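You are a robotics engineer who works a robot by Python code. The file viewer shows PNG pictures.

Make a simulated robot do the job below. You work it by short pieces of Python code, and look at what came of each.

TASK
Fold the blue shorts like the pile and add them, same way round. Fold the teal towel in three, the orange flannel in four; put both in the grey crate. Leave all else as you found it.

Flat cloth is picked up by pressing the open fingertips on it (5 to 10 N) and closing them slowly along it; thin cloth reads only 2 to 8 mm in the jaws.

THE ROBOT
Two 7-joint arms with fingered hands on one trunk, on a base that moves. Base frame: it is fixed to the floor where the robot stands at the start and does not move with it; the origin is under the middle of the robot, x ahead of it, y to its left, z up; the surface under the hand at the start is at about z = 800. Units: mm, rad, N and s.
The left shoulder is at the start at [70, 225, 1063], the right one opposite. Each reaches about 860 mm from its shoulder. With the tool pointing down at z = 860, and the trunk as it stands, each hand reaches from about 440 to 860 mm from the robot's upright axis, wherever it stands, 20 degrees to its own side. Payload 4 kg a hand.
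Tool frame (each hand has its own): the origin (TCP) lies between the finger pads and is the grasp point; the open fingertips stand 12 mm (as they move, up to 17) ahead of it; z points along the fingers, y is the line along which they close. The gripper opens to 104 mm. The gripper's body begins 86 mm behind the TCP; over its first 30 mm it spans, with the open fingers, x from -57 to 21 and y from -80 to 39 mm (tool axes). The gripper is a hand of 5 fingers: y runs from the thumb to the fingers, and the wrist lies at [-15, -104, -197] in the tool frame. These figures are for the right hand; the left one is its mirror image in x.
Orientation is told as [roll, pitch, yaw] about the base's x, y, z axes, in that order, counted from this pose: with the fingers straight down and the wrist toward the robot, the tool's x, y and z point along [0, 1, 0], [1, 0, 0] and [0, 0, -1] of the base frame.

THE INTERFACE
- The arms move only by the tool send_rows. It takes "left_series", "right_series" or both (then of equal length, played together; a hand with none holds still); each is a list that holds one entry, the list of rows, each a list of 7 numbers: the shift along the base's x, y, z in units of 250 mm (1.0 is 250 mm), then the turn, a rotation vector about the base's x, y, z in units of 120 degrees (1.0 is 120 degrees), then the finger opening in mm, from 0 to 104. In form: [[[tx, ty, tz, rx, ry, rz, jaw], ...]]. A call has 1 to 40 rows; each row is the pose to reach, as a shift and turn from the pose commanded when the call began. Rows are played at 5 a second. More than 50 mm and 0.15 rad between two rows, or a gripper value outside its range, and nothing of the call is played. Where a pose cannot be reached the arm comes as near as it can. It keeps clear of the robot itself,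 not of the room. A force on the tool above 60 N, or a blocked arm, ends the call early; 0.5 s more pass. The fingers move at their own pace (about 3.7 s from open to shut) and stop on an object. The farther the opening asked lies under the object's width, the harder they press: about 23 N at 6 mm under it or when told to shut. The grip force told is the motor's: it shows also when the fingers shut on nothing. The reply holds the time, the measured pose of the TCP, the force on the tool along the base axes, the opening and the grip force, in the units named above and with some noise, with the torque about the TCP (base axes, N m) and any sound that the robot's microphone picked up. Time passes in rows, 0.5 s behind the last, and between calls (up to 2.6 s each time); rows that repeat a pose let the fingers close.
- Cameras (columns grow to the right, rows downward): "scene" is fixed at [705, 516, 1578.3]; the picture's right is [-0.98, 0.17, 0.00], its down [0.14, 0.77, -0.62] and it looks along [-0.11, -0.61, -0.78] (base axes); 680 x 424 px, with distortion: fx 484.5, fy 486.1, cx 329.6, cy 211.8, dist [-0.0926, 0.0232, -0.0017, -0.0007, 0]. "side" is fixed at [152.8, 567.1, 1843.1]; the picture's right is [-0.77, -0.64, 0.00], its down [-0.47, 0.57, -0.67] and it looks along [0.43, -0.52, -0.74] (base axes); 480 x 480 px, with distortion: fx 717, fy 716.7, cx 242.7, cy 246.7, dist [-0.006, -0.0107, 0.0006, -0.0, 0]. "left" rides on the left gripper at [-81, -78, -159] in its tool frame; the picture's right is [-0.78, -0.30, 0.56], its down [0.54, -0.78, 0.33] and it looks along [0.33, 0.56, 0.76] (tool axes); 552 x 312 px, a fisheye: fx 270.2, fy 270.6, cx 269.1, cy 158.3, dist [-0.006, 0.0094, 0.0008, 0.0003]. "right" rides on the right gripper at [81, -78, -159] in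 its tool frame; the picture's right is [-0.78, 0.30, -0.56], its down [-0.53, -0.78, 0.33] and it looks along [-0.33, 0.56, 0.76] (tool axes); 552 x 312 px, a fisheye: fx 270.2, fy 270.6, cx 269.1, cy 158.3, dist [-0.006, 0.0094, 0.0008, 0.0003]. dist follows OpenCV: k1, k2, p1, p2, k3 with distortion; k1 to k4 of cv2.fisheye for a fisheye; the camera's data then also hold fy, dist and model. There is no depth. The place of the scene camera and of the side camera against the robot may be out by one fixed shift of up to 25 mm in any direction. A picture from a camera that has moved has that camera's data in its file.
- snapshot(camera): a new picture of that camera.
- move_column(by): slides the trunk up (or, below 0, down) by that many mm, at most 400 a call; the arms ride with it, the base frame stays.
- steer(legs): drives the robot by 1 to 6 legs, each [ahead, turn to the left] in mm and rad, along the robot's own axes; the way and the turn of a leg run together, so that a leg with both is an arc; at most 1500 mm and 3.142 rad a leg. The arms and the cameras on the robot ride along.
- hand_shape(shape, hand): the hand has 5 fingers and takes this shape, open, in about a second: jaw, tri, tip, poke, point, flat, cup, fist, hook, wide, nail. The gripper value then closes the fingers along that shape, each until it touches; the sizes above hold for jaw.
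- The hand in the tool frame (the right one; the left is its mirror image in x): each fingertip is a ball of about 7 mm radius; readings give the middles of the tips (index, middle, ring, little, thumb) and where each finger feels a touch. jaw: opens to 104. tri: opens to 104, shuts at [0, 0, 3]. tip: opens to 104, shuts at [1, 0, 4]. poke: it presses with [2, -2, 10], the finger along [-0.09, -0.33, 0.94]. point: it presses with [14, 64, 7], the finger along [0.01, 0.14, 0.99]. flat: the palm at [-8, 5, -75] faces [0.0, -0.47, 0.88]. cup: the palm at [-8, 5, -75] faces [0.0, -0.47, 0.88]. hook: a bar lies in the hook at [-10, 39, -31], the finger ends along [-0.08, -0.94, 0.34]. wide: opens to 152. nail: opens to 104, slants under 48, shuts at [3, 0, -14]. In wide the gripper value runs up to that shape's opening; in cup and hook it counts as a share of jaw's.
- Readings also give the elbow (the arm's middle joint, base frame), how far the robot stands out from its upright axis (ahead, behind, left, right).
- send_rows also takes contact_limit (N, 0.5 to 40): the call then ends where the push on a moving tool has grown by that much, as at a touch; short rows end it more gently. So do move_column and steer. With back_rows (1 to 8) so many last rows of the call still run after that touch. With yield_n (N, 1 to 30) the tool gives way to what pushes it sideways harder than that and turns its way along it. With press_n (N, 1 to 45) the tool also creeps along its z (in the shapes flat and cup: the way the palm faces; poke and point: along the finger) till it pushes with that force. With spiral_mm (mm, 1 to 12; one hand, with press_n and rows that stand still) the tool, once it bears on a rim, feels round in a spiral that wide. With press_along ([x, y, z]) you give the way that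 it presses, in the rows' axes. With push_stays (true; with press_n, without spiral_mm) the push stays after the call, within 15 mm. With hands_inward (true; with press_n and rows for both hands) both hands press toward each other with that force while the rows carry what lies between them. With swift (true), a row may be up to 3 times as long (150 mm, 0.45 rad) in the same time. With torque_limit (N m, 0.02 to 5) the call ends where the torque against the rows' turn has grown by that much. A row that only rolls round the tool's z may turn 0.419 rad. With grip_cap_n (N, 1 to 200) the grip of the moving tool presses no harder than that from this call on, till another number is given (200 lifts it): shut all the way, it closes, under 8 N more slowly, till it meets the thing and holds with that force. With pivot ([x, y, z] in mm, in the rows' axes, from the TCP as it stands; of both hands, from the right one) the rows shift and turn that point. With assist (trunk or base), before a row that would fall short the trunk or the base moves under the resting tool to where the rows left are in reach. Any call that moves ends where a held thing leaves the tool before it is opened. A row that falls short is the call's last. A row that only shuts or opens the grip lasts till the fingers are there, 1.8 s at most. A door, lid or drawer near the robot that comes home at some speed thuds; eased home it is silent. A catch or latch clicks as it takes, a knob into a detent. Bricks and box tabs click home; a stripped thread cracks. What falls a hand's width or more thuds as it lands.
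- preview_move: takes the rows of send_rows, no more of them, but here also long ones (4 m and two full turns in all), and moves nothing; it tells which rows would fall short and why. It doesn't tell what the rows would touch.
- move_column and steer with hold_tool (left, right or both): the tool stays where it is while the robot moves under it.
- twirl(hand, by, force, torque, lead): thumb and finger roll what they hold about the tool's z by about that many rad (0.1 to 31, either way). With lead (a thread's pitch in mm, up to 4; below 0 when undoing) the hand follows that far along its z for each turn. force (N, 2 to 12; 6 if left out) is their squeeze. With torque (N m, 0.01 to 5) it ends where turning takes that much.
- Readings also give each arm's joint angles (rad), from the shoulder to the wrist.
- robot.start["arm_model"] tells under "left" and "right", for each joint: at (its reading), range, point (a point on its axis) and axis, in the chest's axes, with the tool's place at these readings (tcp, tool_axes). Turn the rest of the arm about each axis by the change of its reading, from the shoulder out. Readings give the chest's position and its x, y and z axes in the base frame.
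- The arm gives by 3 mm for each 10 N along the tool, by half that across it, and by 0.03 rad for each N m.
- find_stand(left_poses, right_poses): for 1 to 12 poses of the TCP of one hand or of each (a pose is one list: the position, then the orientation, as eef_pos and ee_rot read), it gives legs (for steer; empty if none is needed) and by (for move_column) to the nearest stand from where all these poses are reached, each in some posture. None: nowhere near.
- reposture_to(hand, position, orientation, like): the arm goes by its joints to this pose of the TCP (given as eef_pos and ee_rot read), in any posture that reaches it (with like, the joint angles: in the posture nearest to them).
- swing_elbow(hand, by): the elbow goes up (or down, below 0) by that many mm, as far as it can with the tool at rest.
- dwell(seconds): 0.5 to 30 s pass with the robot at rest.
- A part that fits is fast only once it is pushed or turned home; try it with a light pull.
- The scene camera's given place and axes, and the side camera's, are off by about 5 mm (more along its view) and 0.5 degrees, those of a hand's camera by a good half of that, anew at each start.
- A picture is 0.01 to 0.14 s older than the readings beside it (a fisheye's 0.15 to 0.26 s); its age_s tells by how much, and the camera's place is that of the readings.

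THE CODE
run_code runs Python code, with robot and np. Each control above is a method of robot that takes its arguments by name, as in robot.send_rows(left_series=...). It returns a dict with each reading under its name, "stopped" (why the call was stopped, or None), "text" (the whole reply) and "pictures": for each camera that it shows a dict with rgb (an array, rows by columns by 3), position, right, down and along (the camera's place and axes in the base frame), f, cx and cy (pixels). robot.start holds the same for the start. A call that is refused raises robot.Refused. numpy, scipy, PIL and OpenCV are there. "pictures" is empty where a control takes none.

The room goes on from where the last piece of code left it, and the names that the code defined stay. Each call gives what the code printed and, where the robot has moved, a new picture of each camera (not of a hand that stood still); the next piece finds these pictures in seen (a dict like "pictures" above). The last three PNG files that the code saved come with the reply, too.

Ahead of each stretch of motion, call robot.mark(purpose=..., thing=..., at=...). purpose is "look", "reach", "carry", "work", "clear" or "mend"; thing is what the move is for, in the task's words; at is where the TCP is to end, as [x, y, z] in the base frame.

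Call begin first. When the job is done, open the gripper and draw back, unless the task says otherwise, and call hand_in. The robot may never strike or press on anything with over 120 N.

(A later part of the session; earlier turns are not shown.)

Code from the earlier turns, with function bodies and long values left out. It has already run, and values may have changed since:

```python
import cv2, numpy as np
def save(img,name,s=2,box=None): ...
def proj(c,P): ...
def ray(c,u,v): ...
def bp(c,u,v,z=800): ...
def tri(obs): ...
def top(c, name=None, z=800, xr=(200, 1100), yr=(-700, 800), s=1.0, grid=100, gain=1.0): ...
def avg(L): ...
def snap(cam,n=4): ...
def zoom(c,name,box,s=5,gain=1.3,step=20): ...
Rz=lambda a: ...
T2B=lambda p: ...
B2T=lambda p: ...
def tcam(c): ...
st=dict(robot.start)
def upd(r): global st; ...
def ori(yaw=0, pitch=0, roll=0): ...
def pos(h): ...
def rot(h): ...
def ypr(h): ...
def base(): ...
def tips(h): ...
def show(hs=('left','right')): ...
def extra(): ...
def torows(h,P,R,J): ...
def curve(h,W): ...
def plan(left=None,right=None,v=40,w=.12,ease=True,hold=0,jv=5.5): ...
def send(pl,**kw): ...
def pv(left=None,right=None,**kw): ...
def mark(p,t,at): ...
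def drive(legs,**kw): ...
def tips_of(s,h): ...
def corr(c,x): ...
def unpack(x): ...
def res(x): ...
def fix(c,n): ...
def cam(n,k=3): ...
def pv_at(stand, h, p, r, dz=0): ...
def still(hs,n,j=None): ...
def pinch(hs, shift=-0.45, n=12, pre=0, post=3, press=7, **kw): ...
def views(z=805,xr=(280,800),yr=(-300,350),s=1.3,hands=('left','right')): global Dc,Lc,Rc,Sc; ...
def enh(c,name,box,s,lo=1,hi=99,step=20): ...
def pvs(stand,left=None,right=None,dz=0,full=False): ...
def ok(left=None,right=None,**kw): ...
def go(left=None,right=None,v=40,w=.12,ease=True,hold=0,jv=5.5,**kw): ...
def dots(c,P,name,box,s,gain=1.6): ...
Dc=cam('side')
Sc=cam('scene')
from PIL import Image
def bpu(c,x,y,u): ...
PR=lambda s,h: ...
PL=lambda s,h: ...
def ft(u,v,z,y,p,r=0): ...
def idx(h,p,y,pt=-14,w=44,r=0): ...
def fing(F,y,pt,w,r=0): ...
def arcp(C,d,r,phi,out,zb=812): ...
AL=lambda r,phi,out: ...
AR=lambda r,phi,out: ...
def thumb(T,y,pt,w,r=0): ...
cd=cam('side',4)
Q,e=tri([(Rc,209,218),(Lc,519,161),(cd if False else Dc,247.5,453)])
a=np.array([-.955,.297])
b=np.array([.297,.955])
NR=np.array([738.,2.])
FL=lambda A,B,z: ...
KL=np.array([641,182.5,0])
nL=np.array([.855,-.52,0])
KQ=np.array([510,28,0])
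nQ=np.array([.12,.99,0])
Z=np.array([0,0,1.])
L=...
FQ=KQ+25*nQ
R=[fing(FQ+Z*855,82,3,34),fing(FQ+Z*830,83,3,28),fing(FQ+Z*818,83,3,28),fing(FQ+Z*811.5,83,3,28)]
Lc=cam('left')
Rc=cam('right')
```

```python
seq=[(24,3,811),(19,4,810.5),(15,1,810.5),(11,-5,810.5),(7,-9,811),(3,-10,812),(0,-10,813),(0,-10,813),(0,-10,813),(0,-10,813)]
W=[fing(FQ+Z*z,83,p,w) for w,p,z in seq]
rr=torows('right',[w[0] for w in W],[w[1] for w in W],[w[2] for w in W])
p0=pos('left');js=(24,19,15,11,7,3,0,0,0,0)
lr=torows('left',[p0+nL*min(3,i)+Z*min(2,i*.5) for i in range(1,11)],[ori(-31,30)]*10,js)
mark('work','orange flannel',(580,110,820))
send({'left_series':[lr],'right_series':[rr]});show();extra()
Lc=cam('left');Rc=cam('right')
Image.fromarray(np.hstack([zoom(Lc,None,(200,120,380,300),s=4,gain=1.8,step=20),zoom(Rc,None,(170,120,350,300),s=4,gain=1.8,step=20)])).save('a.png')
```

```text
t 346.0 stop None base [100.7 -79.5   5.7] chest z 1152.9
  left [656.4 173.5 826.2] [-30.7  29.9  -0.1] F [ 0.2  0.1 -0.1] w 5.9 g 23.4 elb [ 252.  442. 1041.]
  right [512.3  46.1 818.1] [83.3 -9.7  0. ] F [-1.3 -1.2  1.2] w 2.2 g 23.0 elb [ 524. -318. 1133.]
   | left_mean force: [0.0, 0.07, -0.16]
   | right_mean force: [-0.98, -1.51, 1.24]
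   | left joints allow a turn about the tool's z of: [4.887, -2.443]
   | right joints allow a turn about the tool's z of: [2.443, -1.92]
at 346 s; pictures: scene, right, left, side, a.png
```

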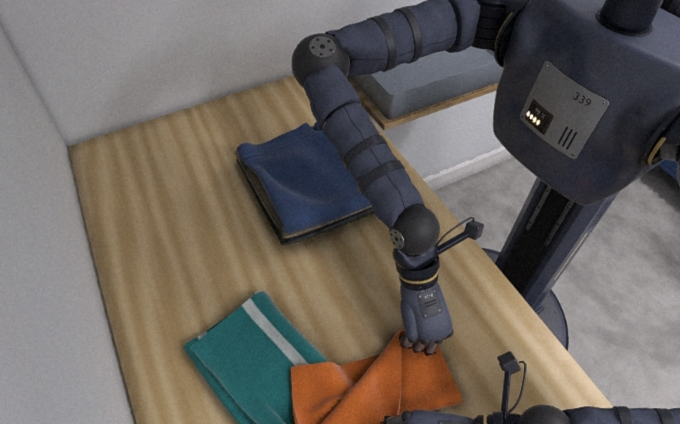

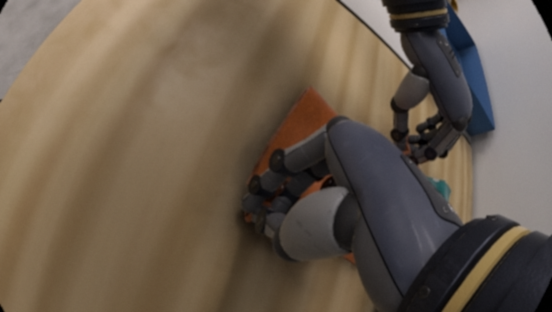

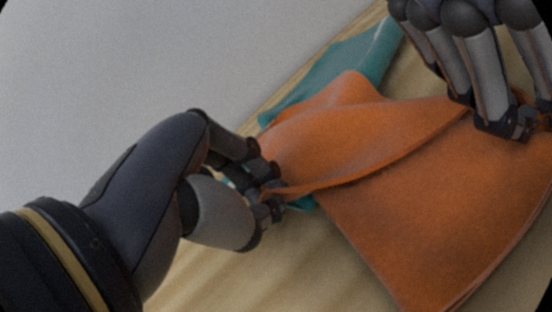

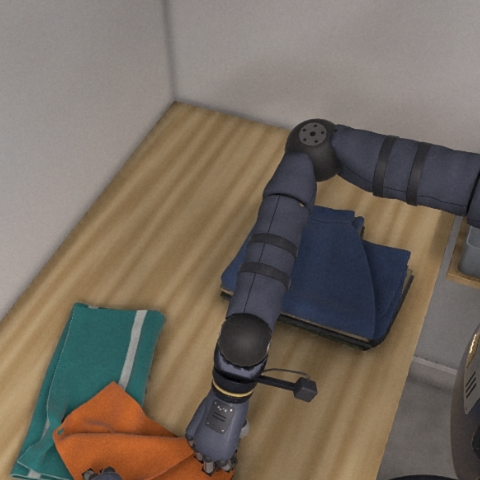

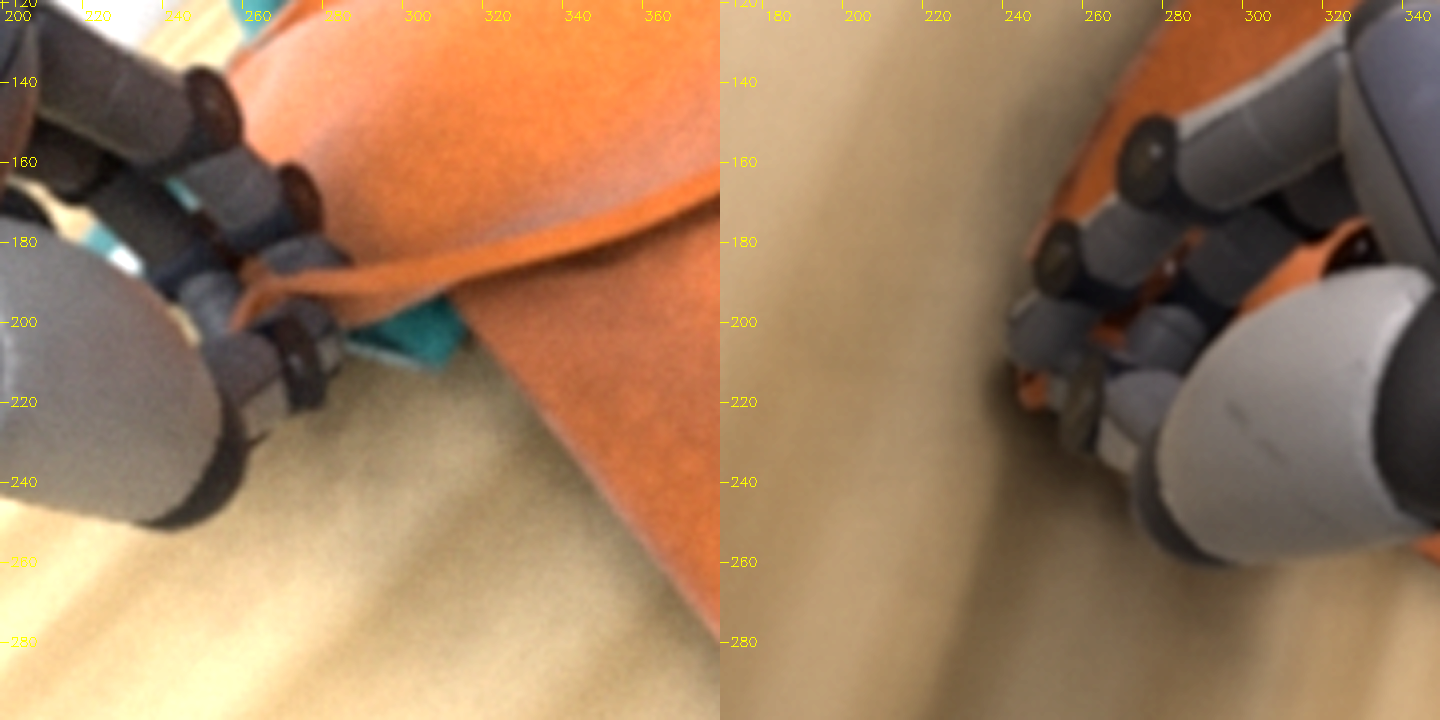

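```python
go([((664,170,858),ori(-38,26),0)],[((512,50,848),ori(82,-6),0)],v=14);show()
Lc=cam('left');Rc=cam('right')
Image.fromarray(np.hstack([zoom(Lc,None,(240,60,552,312),s=2.5,gain=1.8,step=40),zoom(Rc,None,(170,80,370,300),s=2.865,gain=1.8,step=20)[:630]])).save('a.png')
```

```text
t 347.8 stop None base [100.6 -79.6   5.7] chest z 1154.7
  left [664.  169.9 857.5] [-38.2  26.2   0. ] F [-1.1 -1.2 -0.8] w 5.5 g 23.0 elb [ 302.  440. 1139.]
  right [512.2  49.5 847.2] [82.  -6.3  0. ] F [ 0.1  0.5 -1.1] w 0.9 g 23.0 elb [ 523. -330. 1147.]
   | left joints allow a turn about the tool's z of: [5.061, 0.0]
   | right joints allow a turn about the tool's z of: [2.618, -2.269]
t 347.8 stop None base [100.6 -79.6   5.7] chest z 1154.7
  left [664.  169.9 857.5] [-38.2  26.2   0. ] F [-1.1 -1.2 -0.8] w 5.5 g 23.0 elb [ 302.  440. 1139.]
  right [512.2  49.5 847.2] [82.  -6.3  0. ] F [ 0.1  0.5 -1.1] w 0.9 g 23.0 elb [ 523. -330. 1147.]
at 348 s; pictures: scene, right, left, side, a.png
```

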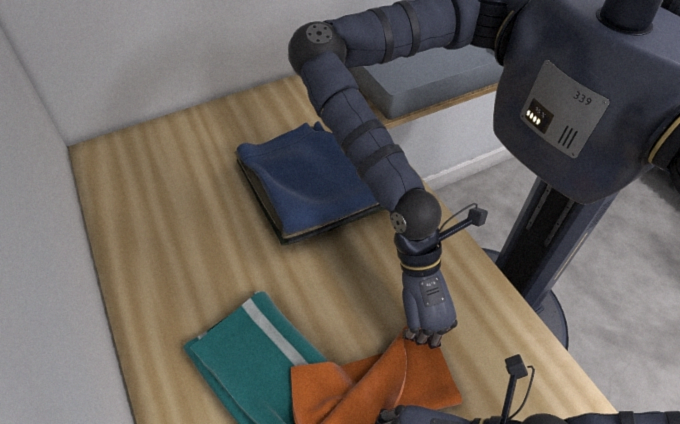

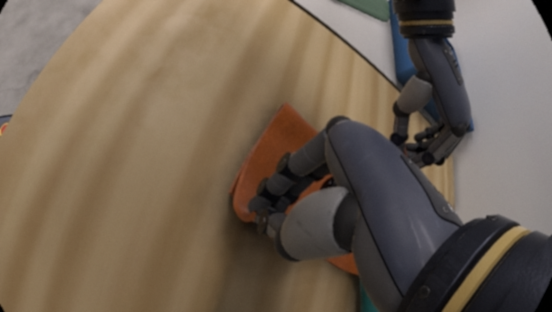

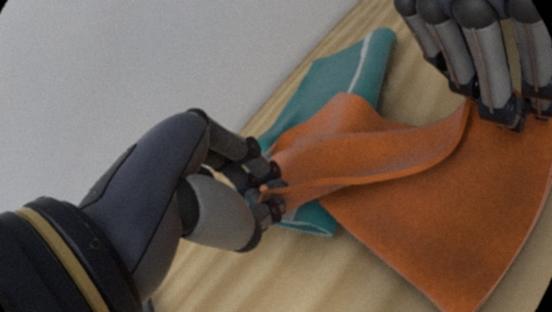

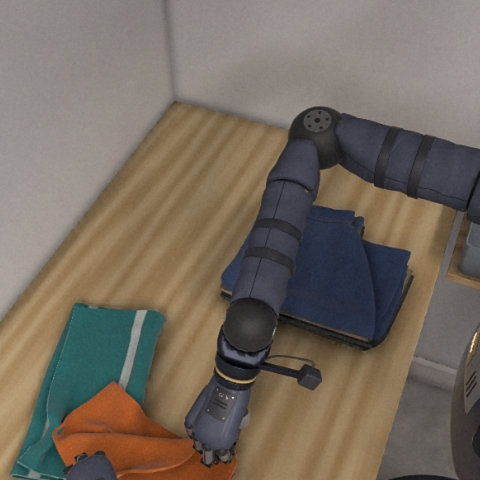

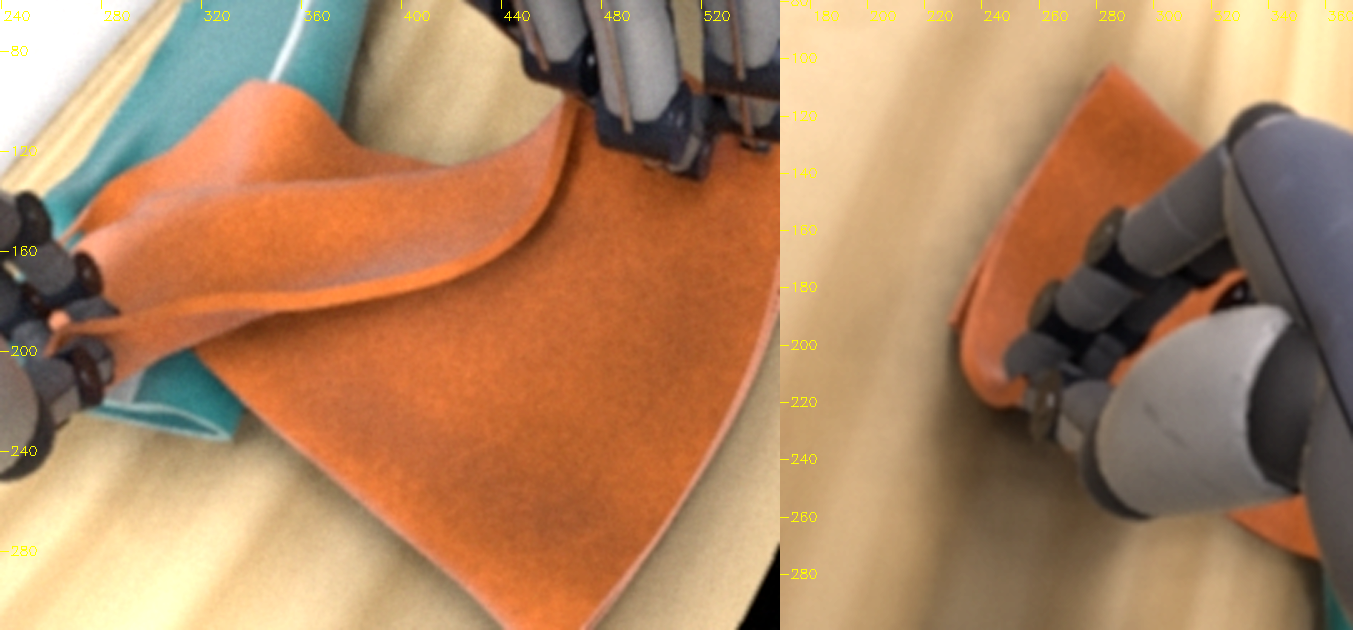

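```python
P=bp(Rc,230,193,804);print('P',P.round(1))
L=[(FL(45,155,905),ori(-52,18),0),(FL(20,140,938),ori(-72,6),0)]
R=[(FL(236,60,893),ori(78,-2),0),(FL(240,132,926),ori(73,0),0)]
mark('work','orange flannel',(650,165,930))
go(L,R,v=20);show()
views(z=812,xr=(440,860),yr=(-80,280),s=1.7,hands=())
Image.fromarray(np.hstack([zoom(Lc,None,(200,0,552,312),s=2,gain=1.7,step=40),zoom(Rc,None,(100,0,452,312),s=2,gain=1.7,step=40)])).save('c.png')
```

```text
P [500.2  67.2 804. ]
t 350.7 stop None base [100.7 -79.5   5.7] chest z 1153.7
  left [760.2 141.8 938.4] [-71.8   5.8   0.2] F [-0.4  1.2 -0.8] w 2.4 g 23.0 elb [ 440.  288. 1220.]
  right [548.  200.3 926. ] [72.9 -0.   0.3] F [ 0.  -0.9 -0.4] w 0.9 g 22.5 elb [ 513. -214. 1140.]
   | left joints allow a turn about the tool's z of: [0.349, -0.698]
   | right joints allow a turn about the tool's z of: [1.047, -1.047]
t 350.7 stop None base [100.7 -79.5   5.7] chest z 1153.7
  left [760.2 141.8 938.4] [-71.8   5.8   0.2] F [-0.4  1.2 -0.8] w 2.4 g 23.0 elb [ 440.  288. 1220.]
  right [548.  200.3 926. ] [72.9 -0.   0.3] F [ 0.  -0.9 -0.4] w 0.9 g 22.5 elb [ 513. -214. 1140.]
at 353 s; pictures: scene, right, left, side, a.png, c.png
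```

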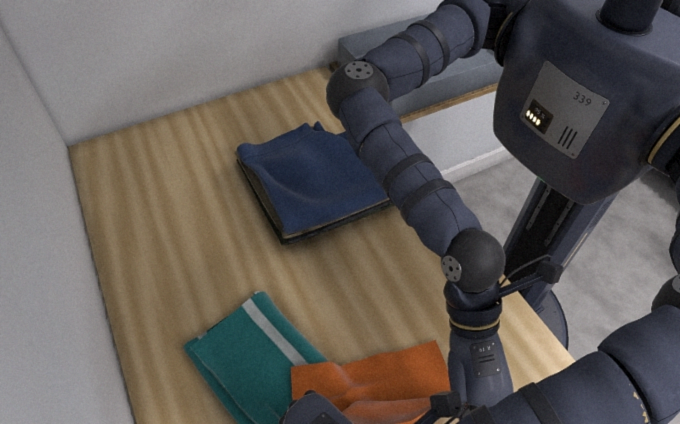

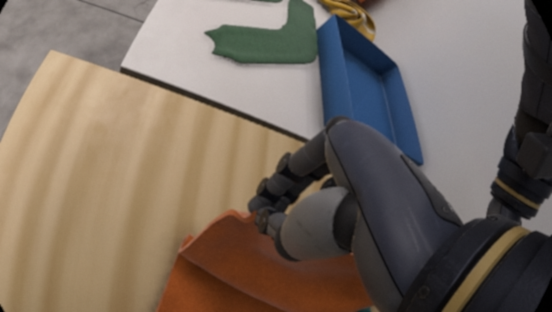

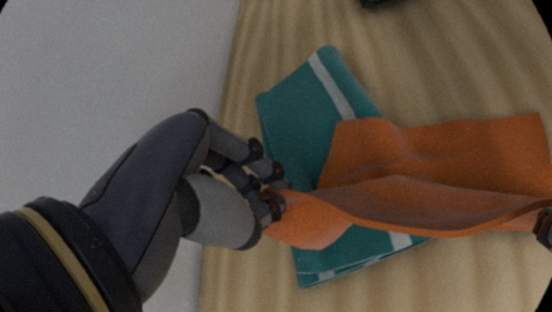

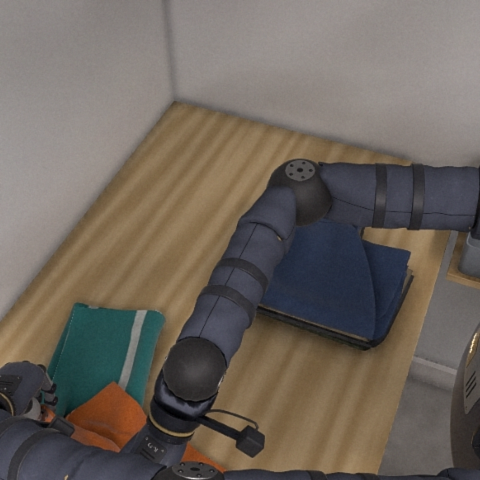

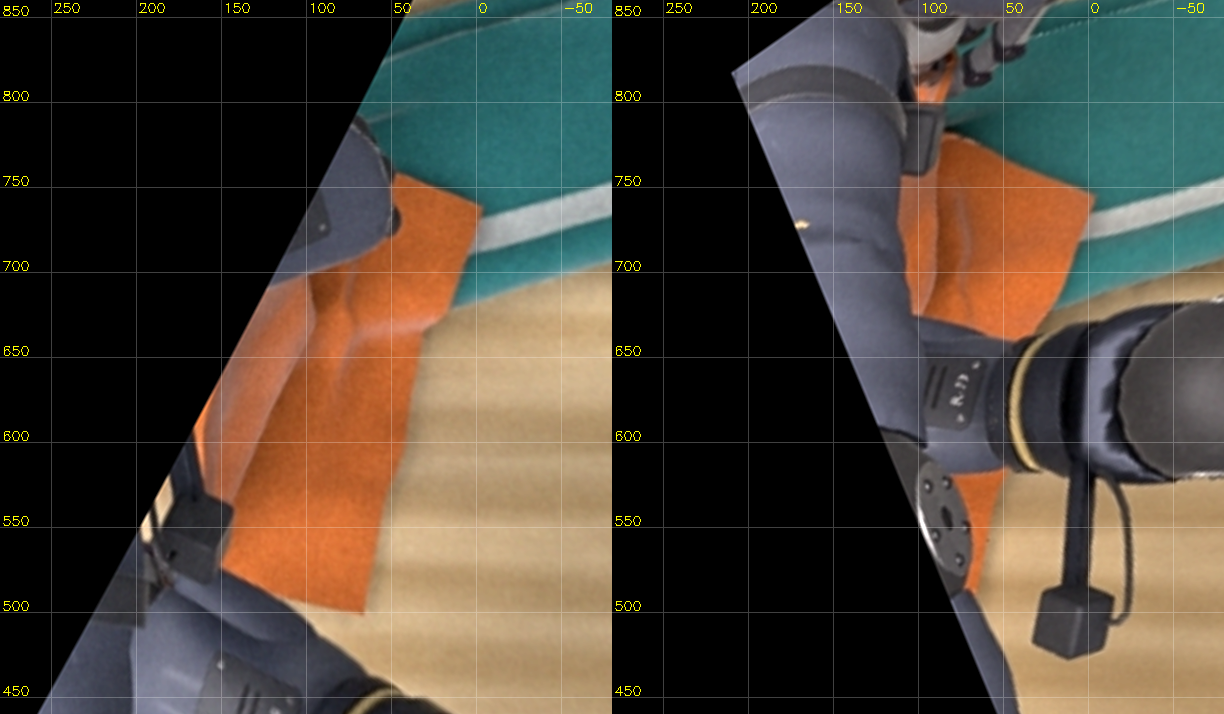

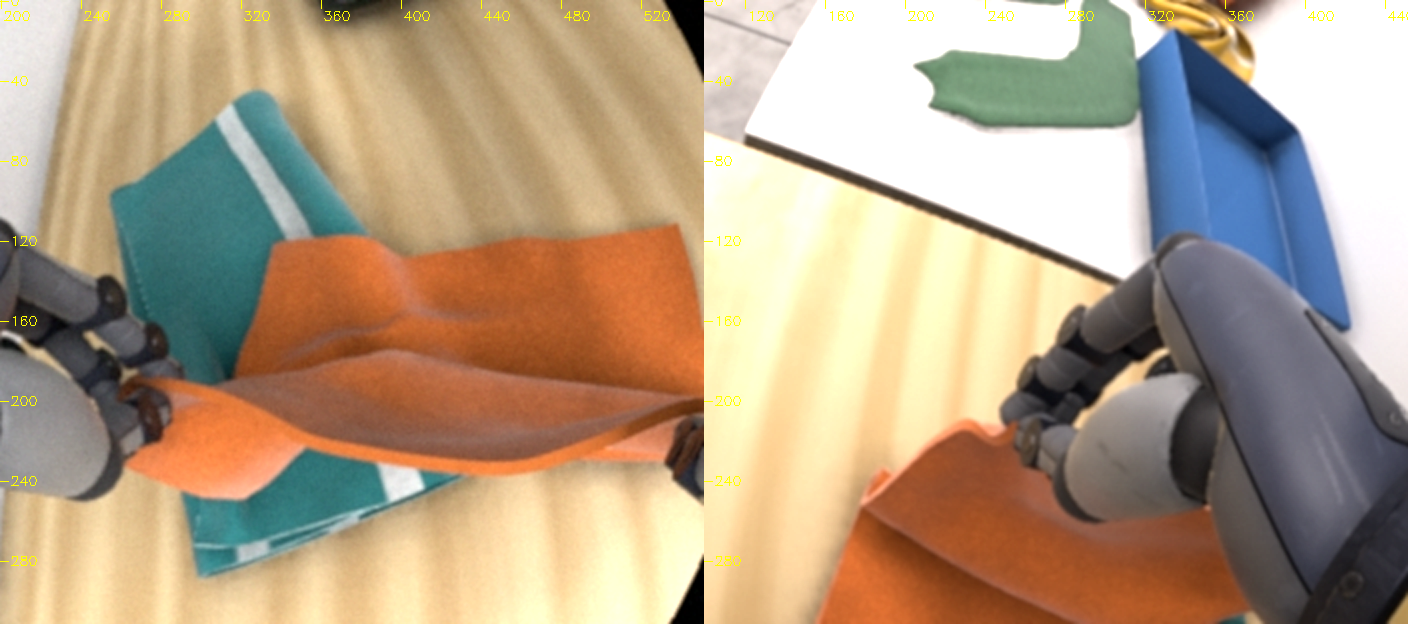

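```python
a=np.array([-.964,.263]);b=np.array([.263,.964])
L=[(FL(16,152,940),ori(-74,6),0),(FL(16,142,938),ori(-76,4),0),(FL(16,110,935),ori(-82,0),0),(FL(15,52,905),ori(-88,-6),0),(FL(15,15,843),ori(-92,-10),0)]
R=[(FL(234,178,924),ori(74,4),0),(FL(234,166,908),ori(74,4),0),(FL(234,120,917),ori(74,6),0),(FL(232,55,889),ori(75,10),0),(FL(229,8,824),ori(75,14),0)]
mark('work','orange flannel',(620,45,833))
go(L,R,v=16);show()
views(z=815,xr=(440,860),yr=(-80,280),s=1.9)
Image.fromarray(np.hstack([zoom(Lc,None,(200,60,552,312),s=2,gain=1.7,step=40),zoom(Rc,None,(100,60,452,312),s=2,gain=1.7,step=40)])).save('c.png')
```

```text
t 356.9 stop None base [100.7 -79.5   5.7] chest z 1155.3
  left [727.2  19.7 842.5] [-92.   -9.6  -0.1] F [0.9 0.8 0.5] w 2.4 g 23.0 elb [ 473.  207. 1150.]
  right [519.6  69.5 824.4] [75.  14.  -0.1] F [ 0.7  0.2 -0.4] w 0.9 g 23.9 elb [ 495. -384. 1048.]
   | left joints allow a turn about the tool's z of: [0.175, -0.698]
   | right joints allow a turn about the tool's z of: [1.745, -0.349]
t 356.9 stop None base [100.7 -79.5   5.7] chest z 1155.3
  left [727.2  19.7 842.5] [-92.   -9.6  -0.1] F [0.9 0.8 0.5] w 2.4 g 23.0 elb [ 473.  207. 1150.]
  right [519.6  69.5 824.4] [75.  14.  -0.1] F [ 0.7  0.2 -0.4] w 0.9 g 23.9 elb [ 495. -384. 1048.]
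at 357 s; pictures: scene, right, left, side, a.png, b.png, c.png
```

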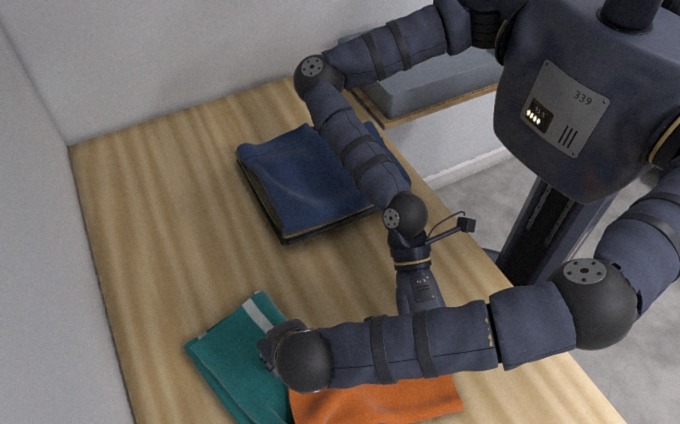

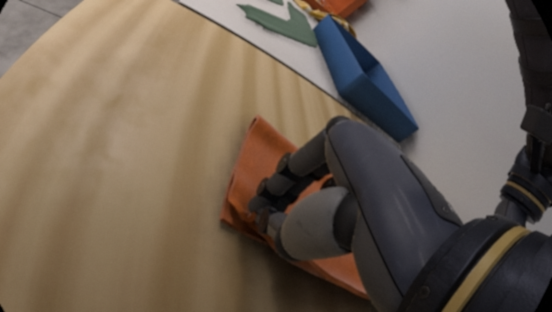

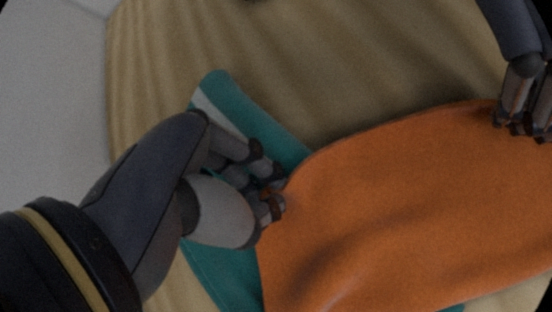

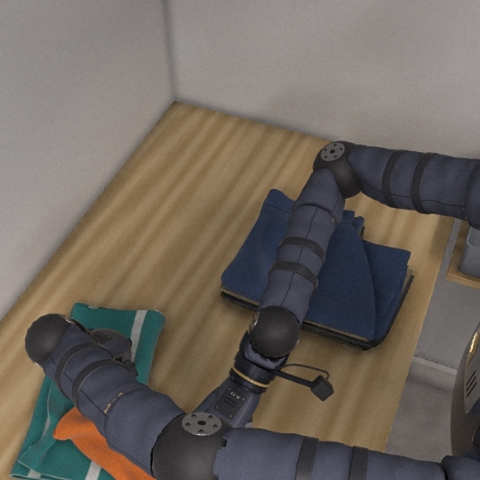

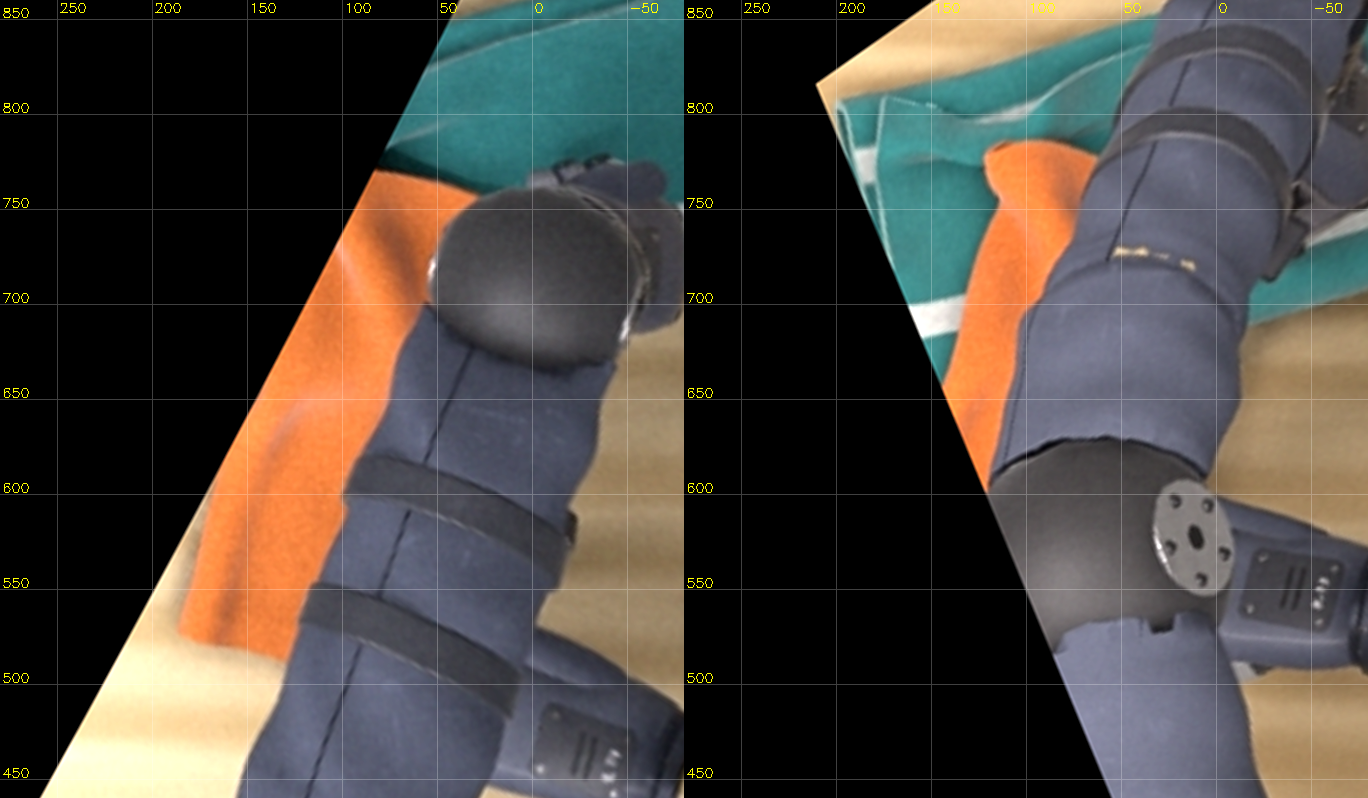

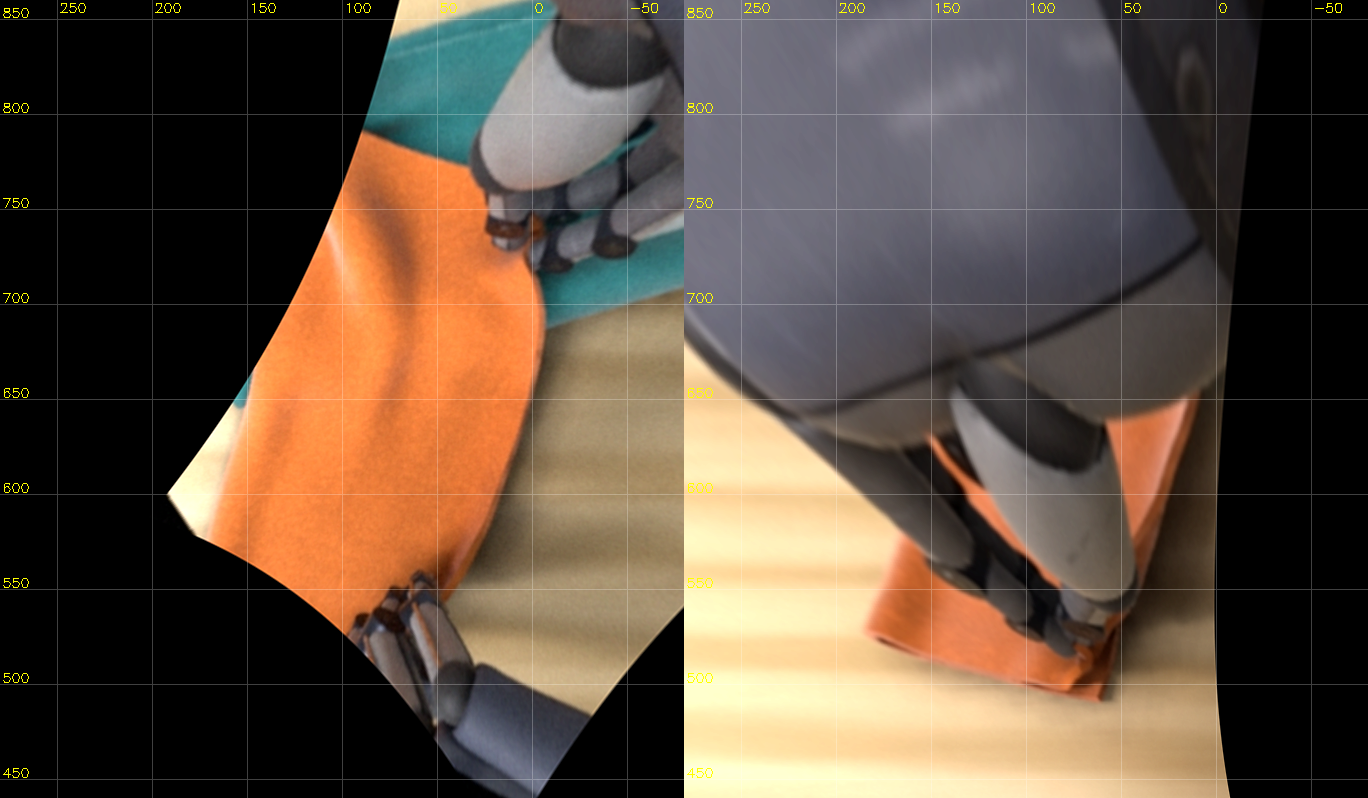

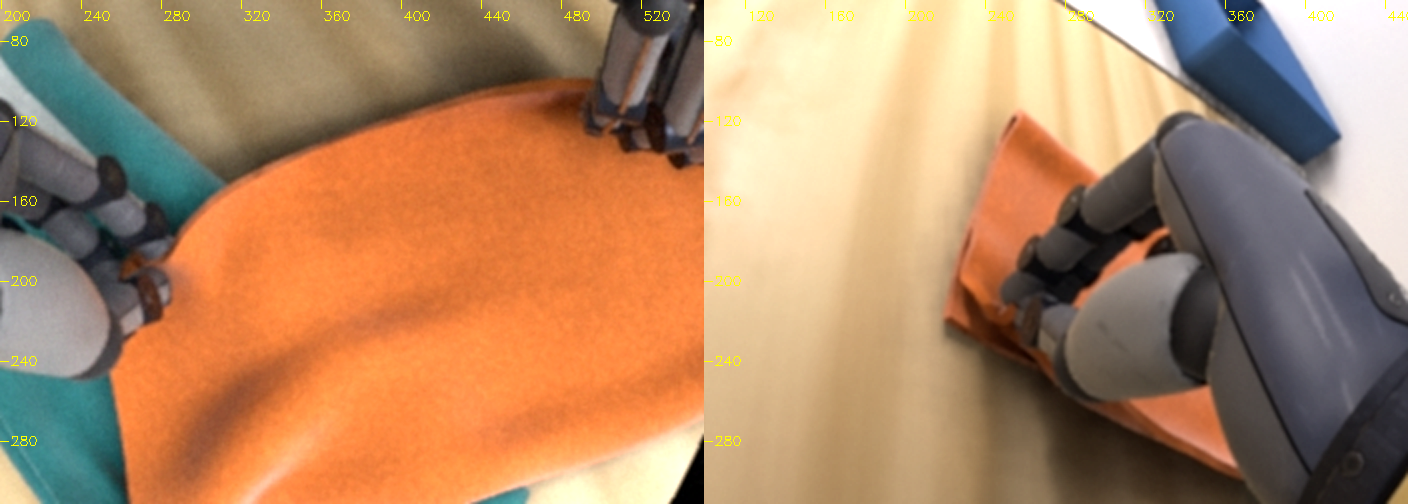

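```python
mark('clear','orange flannel',(540,115,880))
L=[((726,17,842),ori(-92,-9),22),((724,14,875),ori(-88,-6),36),((650,70,905),ori(-55,2),42),((545,116,885),ori(-16,8),44)]
R=[((518,66,825),ori(75,13),22),((515,50,860),ori(72,10),36),((530,-50,900),ori(55,6),42),((570,-120,920),ori(45,5),44)]
go(L,R,v=30);show()
views(z=812,xr=(440,860),yr=(-80,280),s=1.9)
```

```text
NOT OK: left hand would fall short: row 15, 16, 17, 18, 19, 20 (row 15: joint 3, 7 at its end (1 is at the shoulder); short by 15.0 mm and 0.087 rad; another posture of the arm reaches the last pose; with assist the robot looks for a place from which the rows are in reach)
Traceback (most recent call last):
  File "code130", line 4, in <module>
    go(L,R,v=30);show()
    ~~^^^^^^^^^^
  File "code43", line 8, in go
    if not ok(left,right,v=v,w=w,ease=ease,hold=hold,jv=jv): raise RuntimeError('out of reach')
                                                             ^^^^^^^^^^^^^^^^^^^^^^^^^^^^^^^^^^
RuntimeError: out of reach
at 357 s; pictures: scene, side
```

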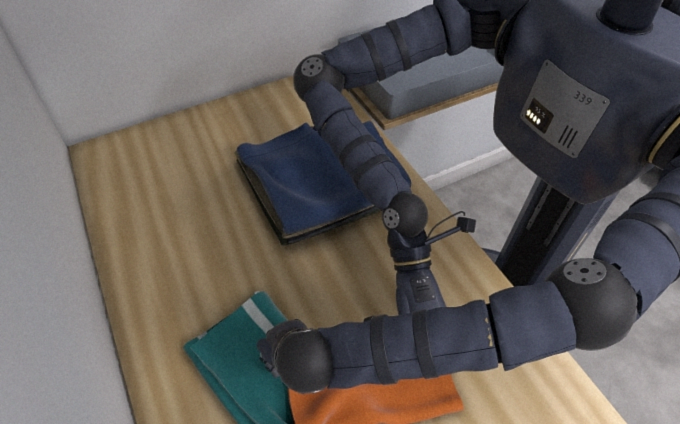

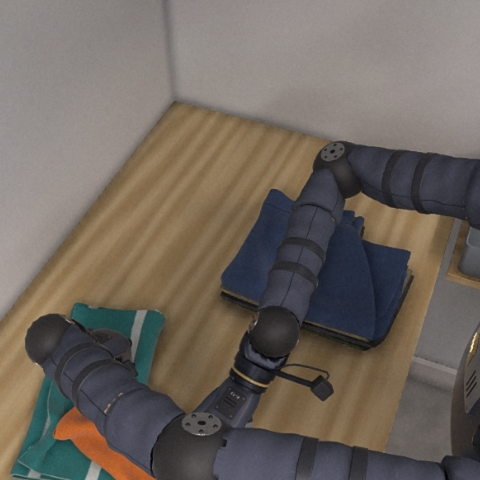

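```python
show()
print(base())
```

```text
t 356.9 stop None base [100.7 -79.5   5.7] chest z 1155.3
  left [727.2  19.7 842.5] [-92.   -9.6  -0.1] F [0.9 0.8 0.5] w 2.4 g 23.0 elb [ 473.  207. 1150.]
  right [519.6  69.5 824.4] [75.  14.  -0.1] F [ 0.7  0.2 -0.4] w 0.9 g 23.9 elb [ 495. -384. 1048.]
[100.6538969  -79.50222034   5.68912869]
at 357 s; pictures: none, as the robot has not moved
```

```python
views(z=812,xr=(400,950),yr=(-250,330),s=1.3)
Image.fromarray(np.hstack([np.pad(Sc['rgb'],((0,56),(0,0),(0,0))),Dc['rgb']])).save('c.png')
print(st.keys())
print(st['text'])
```

```text
dict_keys(['stopped', 'text', 'clock', 'left_eef_pos', 'left_ee_rot', 'left_wrist_force', 'left_torque', 'left_gripper_width', 'left_gripper_force', 'left_shape', 'left_fingertips', 'left_joint angles', 'left_elbow', 'right_eef_pos', 'right_ee_rot', 'right_wrist_force', 'right_torque', 'right_gripper_width', 'right_gripper_force', 'right_shape', 'right_fingertips', 'right_joint angles', 'right_elbow', 'trunk travel left (down, up)', 'robot x, y, heading', 'stands out', 'chest position', 'chest axes', 'pictures', 'arm_model', "right joints allow a turn about the tool's z of", 'left_mean force', 'right_mean force', "left joints allow a turn about the tool's z of", 'right hand out of reach, approached as far as the arm can', 'right_still pressing with', 'stopped in row 10 (left hand)', 'left_touch', 'right_touch', 'stopped in row 16 (right hand)'])
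clock: 356.9
left_eef_pos: [689.7, 231.5, 842.5]
left_ee_rot: [-0.002, 0.168, -1.309]
left_wrist_force: [0.6, 1.0, 0.5]
left_torque: [-0.14, 0.11, 0.13]
left_gripper_width: 2.4
left_gripper_force: 23.0
left_shape: jaw
left_fingertips: [[-10.6, 8.8, 3.7], [10.7, 5.9, 2.4], [27.5, 2.9, 0.6], [42.9, 4.9, -12.4], [-3.4, -1.1, 0.2]]
left_joint angles: [1.585, 0.131, -2.08, 0.773, -0.688, 1.075, 1.805]
left_elbow: [392.0, 336.0, 1149.9]
right_eef_pos: [476.6, 218.4, 824.4]
right_ee_rot: [-0.002, -0.244, 1.606]
right_wrist_force: [0.6, 0.4, -0.4]
right_torque: [0.04, 0.19, 0.14]
right_gripper_width: 0.9
right_gripper_force: 23.9
right_shape: jaw
right_fingertips: [[4.2, 4.5, 2.9], [-12.1, 9.2, 3.9], [-28.0, 2.4, 0.8], [-42.8, 3.6, -12.4], [-3.3, -0.6, -0.1]]
right_joint angles: [1.229, 0.412, -1.717, 1.887, 0.723, -0.593, 0.593]
right_elbow: [586.0, -222.0, 1048.0]
left joints allow a turn about the tool's z of: [0.175, -0.698]
right joints allow a turn about the tool's z of: [1.745, -0.349]
trunk travel left (down, up): [-649.0, 291.0]
robot x, y, heading: [119.5, -46.6, 0.396]
stands out: [710.0, 270.0, 330.0, 400.0]
chest position: [121.5, -49.6, 1155.3]
chest axes: [[0.9218, 0.3877, -0.0002], [-0.3877, 0.9218, -0.0001], [0.0002, 0.0002, 1.0]]
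at 357 s; pictures: a.png, b.png, c.png
```

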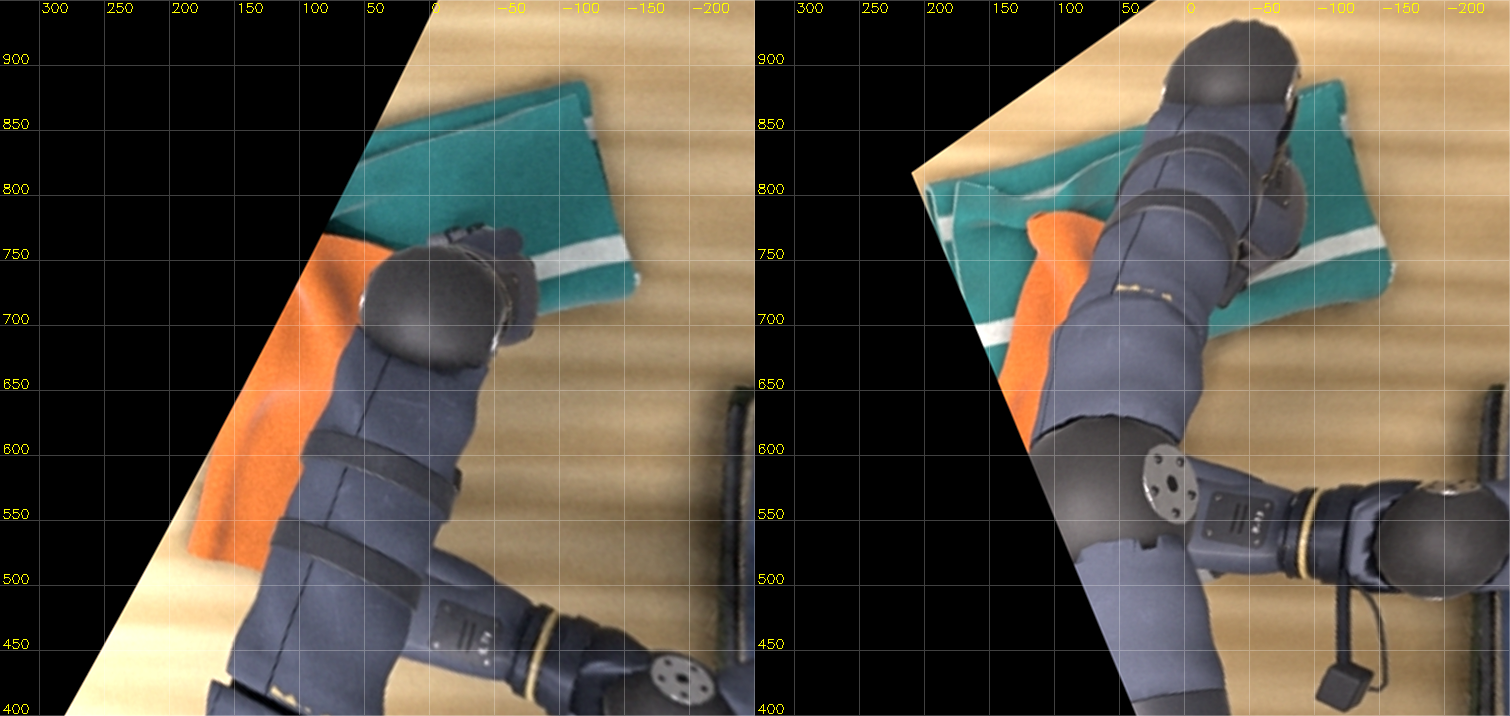

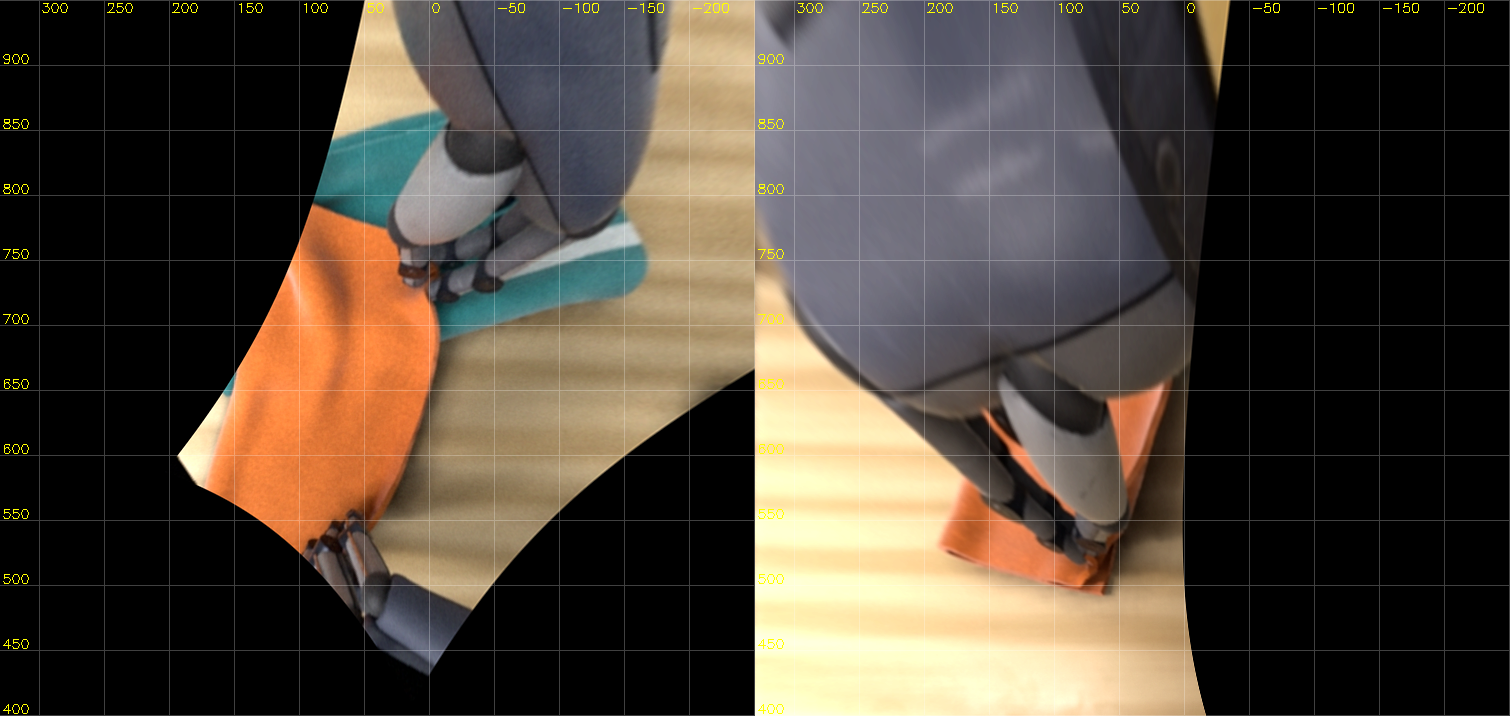

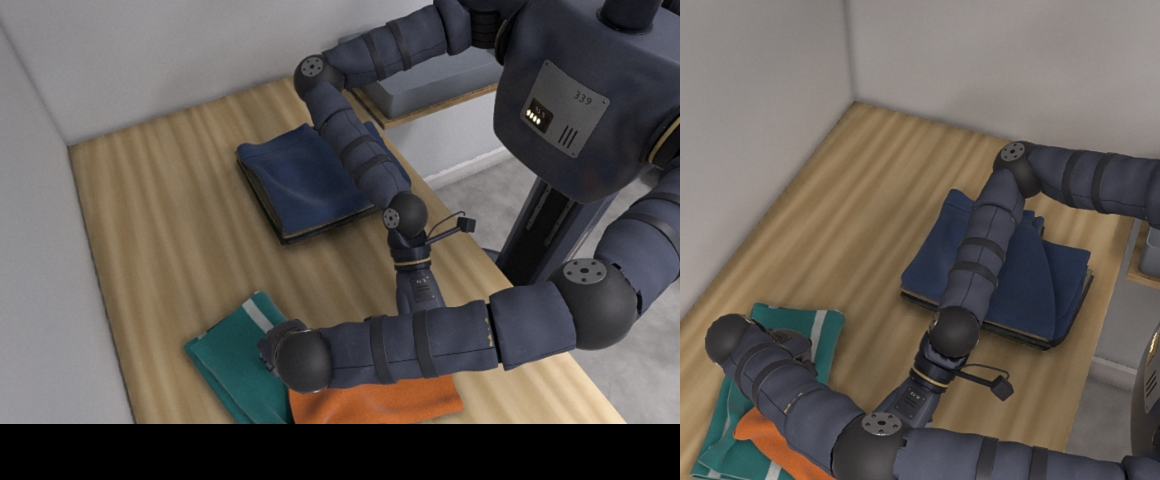

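```python
pl_,pr_=pos('left'),pos('right');rl_,rr_=rot('left'),rot('right')
def rel(Lw,Rw):
    L=[(pl_+[0,0,1],rl_,22),(pl_+[0,0,25],rl_,32)]+Lw
    R=[(pr_+[0,0,1],rr_,22),(pr_+[0,0,25],rr_,32)]+Rw
    return L,R
for Lw,Rw in [
 ([((690,110,915),ori(-55,-4),40),((600,130,905),ori(-18,4),44)],[((535,0,895),ori(60,10),36),((570,-120,925),ori(40,5),40)]),
 ([((690,110,915),ori(-55,-4),40),((570,125,895),ori(-16,0),44)],[((535,0,895),ori(60,10),36),((570,-120,925),ori(40,5),40)]),
 ([((690,130,925),ori(-55,-4),40),((620,260,930),ori(-40,0),44)],[((525,80,885),ori(40,10),36),((535,112,880),ori(-15,8),44)]),
 ]:
    L,R=rel(Lw,Rw);print(ok(L,R))
m=robot.start['arm_model']
for h in ('left','right'):
    print(h,[ (np.round(j['range'],2).tolist()) for j in (m[h]['joints'] if 'joints' in m[h] else [])] or m[h])
```

```text
NOT OK: left hand would fall short: row 15, 16, 17, 18, 19 (row 15: joint 3, 7 at its end (1 is at the shoulder); short by 5.0 mm and 0.035 rad; another posture of the arm reaches the last pose; with assist the robot looks for a place from which the rows are in reach)
False
NOT OK: left hand would fall short: row 15, 16, 17, 18, 19 (row 15: joint 3, 7 at its end (1 is at the shoulder); short by 11.0 mm and 0.07 rad; another posture of the arm reaches the last pose; with assist the robot looks for a place from which the rows are in reach)
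False
True
left {'at': [1.60867, 1.01142, -1.09502, 2.24083, 1.29154, -1.71583, 1.13481], 'range': [[-1.15192, 2.96706], [-0.40143, 2.56563], [-2.56563, 2.56563], [0.03491, 2.51327], [-2.86234, 2.86234], [-2.00713, 2.00713], [-3.00197, 3.00197]], 'point': [[69.8, 154.9, 0.1], [69.8, 224.9, 0.1], [122.3, 308.8, 2.1], [259.5, 495.2, 16.5], [301.5, 413.7, 59.4], [353.6, 224.8, 137.1], [386.8, 224.8, 93.3]], 'axis': [[0.0, -1.0, -0.0001], [-0.0381, -0.0001, 0.9993], [-0.5303, -0.8476, -0.0202], [0.4217, -0.243, -0.8736], [-0.2472, 0.8961, -0.3686], [-0.7223, -0.424, -0.5464], [-0.6034, 0.0003, 0.7975]], 'slides': [False, False, False, False, False, False, False], 'tcp': [458.5, 209.7, -59.9], 'tool_axes': [[-0.0014, 1.0, -0.0013], [1.0, 0.0014, 0.002], [0.002, -0.0013, -1.0]]}
right {'at': [1.91183, 0.66951, -1.3563, 1.98077, 1.36136, -1.68442, 1.27461], 'range': [[-1.15192, 2.96706], [-0.40143, 2.56563], [-2.56563, 2.56563], [0.03491, 2.51327], [-2.86234, 2.86234], [-2.00713, 2.00713], [-3.00197, 3.00197]], 'point': [[69.8, -155.1, 0.1], [69.8, -225.1, 0.1], [143.0, -286.5, 26.0], [323.7, -414.5, 94.7], [357.5, -325.6, 129.1], [392.1, -125.3, 185.1], [425.2, -125.3, 141.1]], 'axis': [[0.0, -1.0, -0.0001], [0.3347, 0.0001, -0.9423], [0.7389, -0.6206, 0.2624], [-0.4515, -0.1669, 0.8765], [0.1643, 0.95, 0.2655], [0.764, -0.2928, 0.575], [0.6013, 0.0, -0.799]], 'slides': [False, False, False, False, False, False, False], 'tcp': [496.5, -110.3, -12.2], 'tool_axes': [[0.0008, 1.0, 0.0005], [1.0, -0.0008, -0.0006], [-0.0006, 0.0005, -1.0]]}
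at 357 s; pictures: scene, side
```

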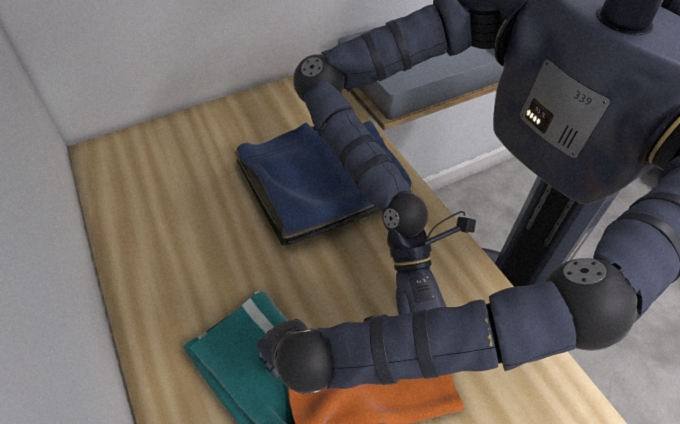

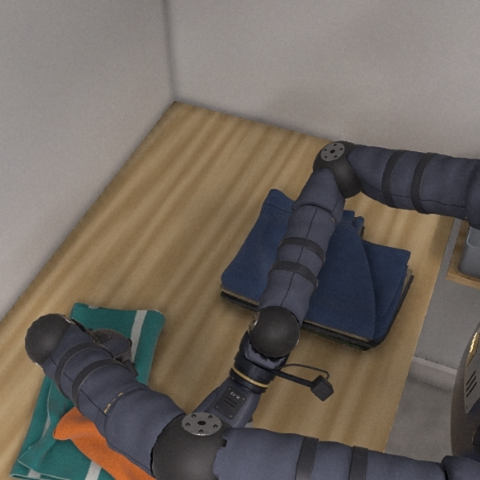

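```python
Lw=[((690,130,925),ori(-55,-4),40),((620,270,930),ori(-55,0),44)]
Rw=[((525,80,885),ori(40,10),36),((535,112,880),ori(-15,8),44)]
L,R=rel(Lw,Rw)
R2=R+[((530,116,812),ori(-15,9),44),((560,108,880),ori(-15,0),44),((640,86,925),ori(-15,-10),44),((735,60,870),ori(-15,-20),44),((750,56,845),ori(-15,-20),44)]
L2=L+[L[-1]]*5
pl=plan(L2,R2,v=48,w=.14,jv=50);print(len(pl['left_series'][0]));print(robot.preview_move(**pl)['text'])
```

```text
24
every row is in reach
left fingertips at the last pose, as now bent (base frame): [[514.0, 426.0, 926.0], [525.0, 445.0, 928.0], [534.0, 461.0, 929.0], [544.0, 471.0, 942.0], [511.0, 439.0, 930.0]]
right fingertips at the last pose, as now bent (base frame): [[704.0, 277.0, 840.0], [708.0, 262.0, 838.0], [703.0, 245.0, 843.0], [710.0, 230.0, 855.0], [700.0, 270.0, 845.0]]
at 357 s; pictures: scene, side
```

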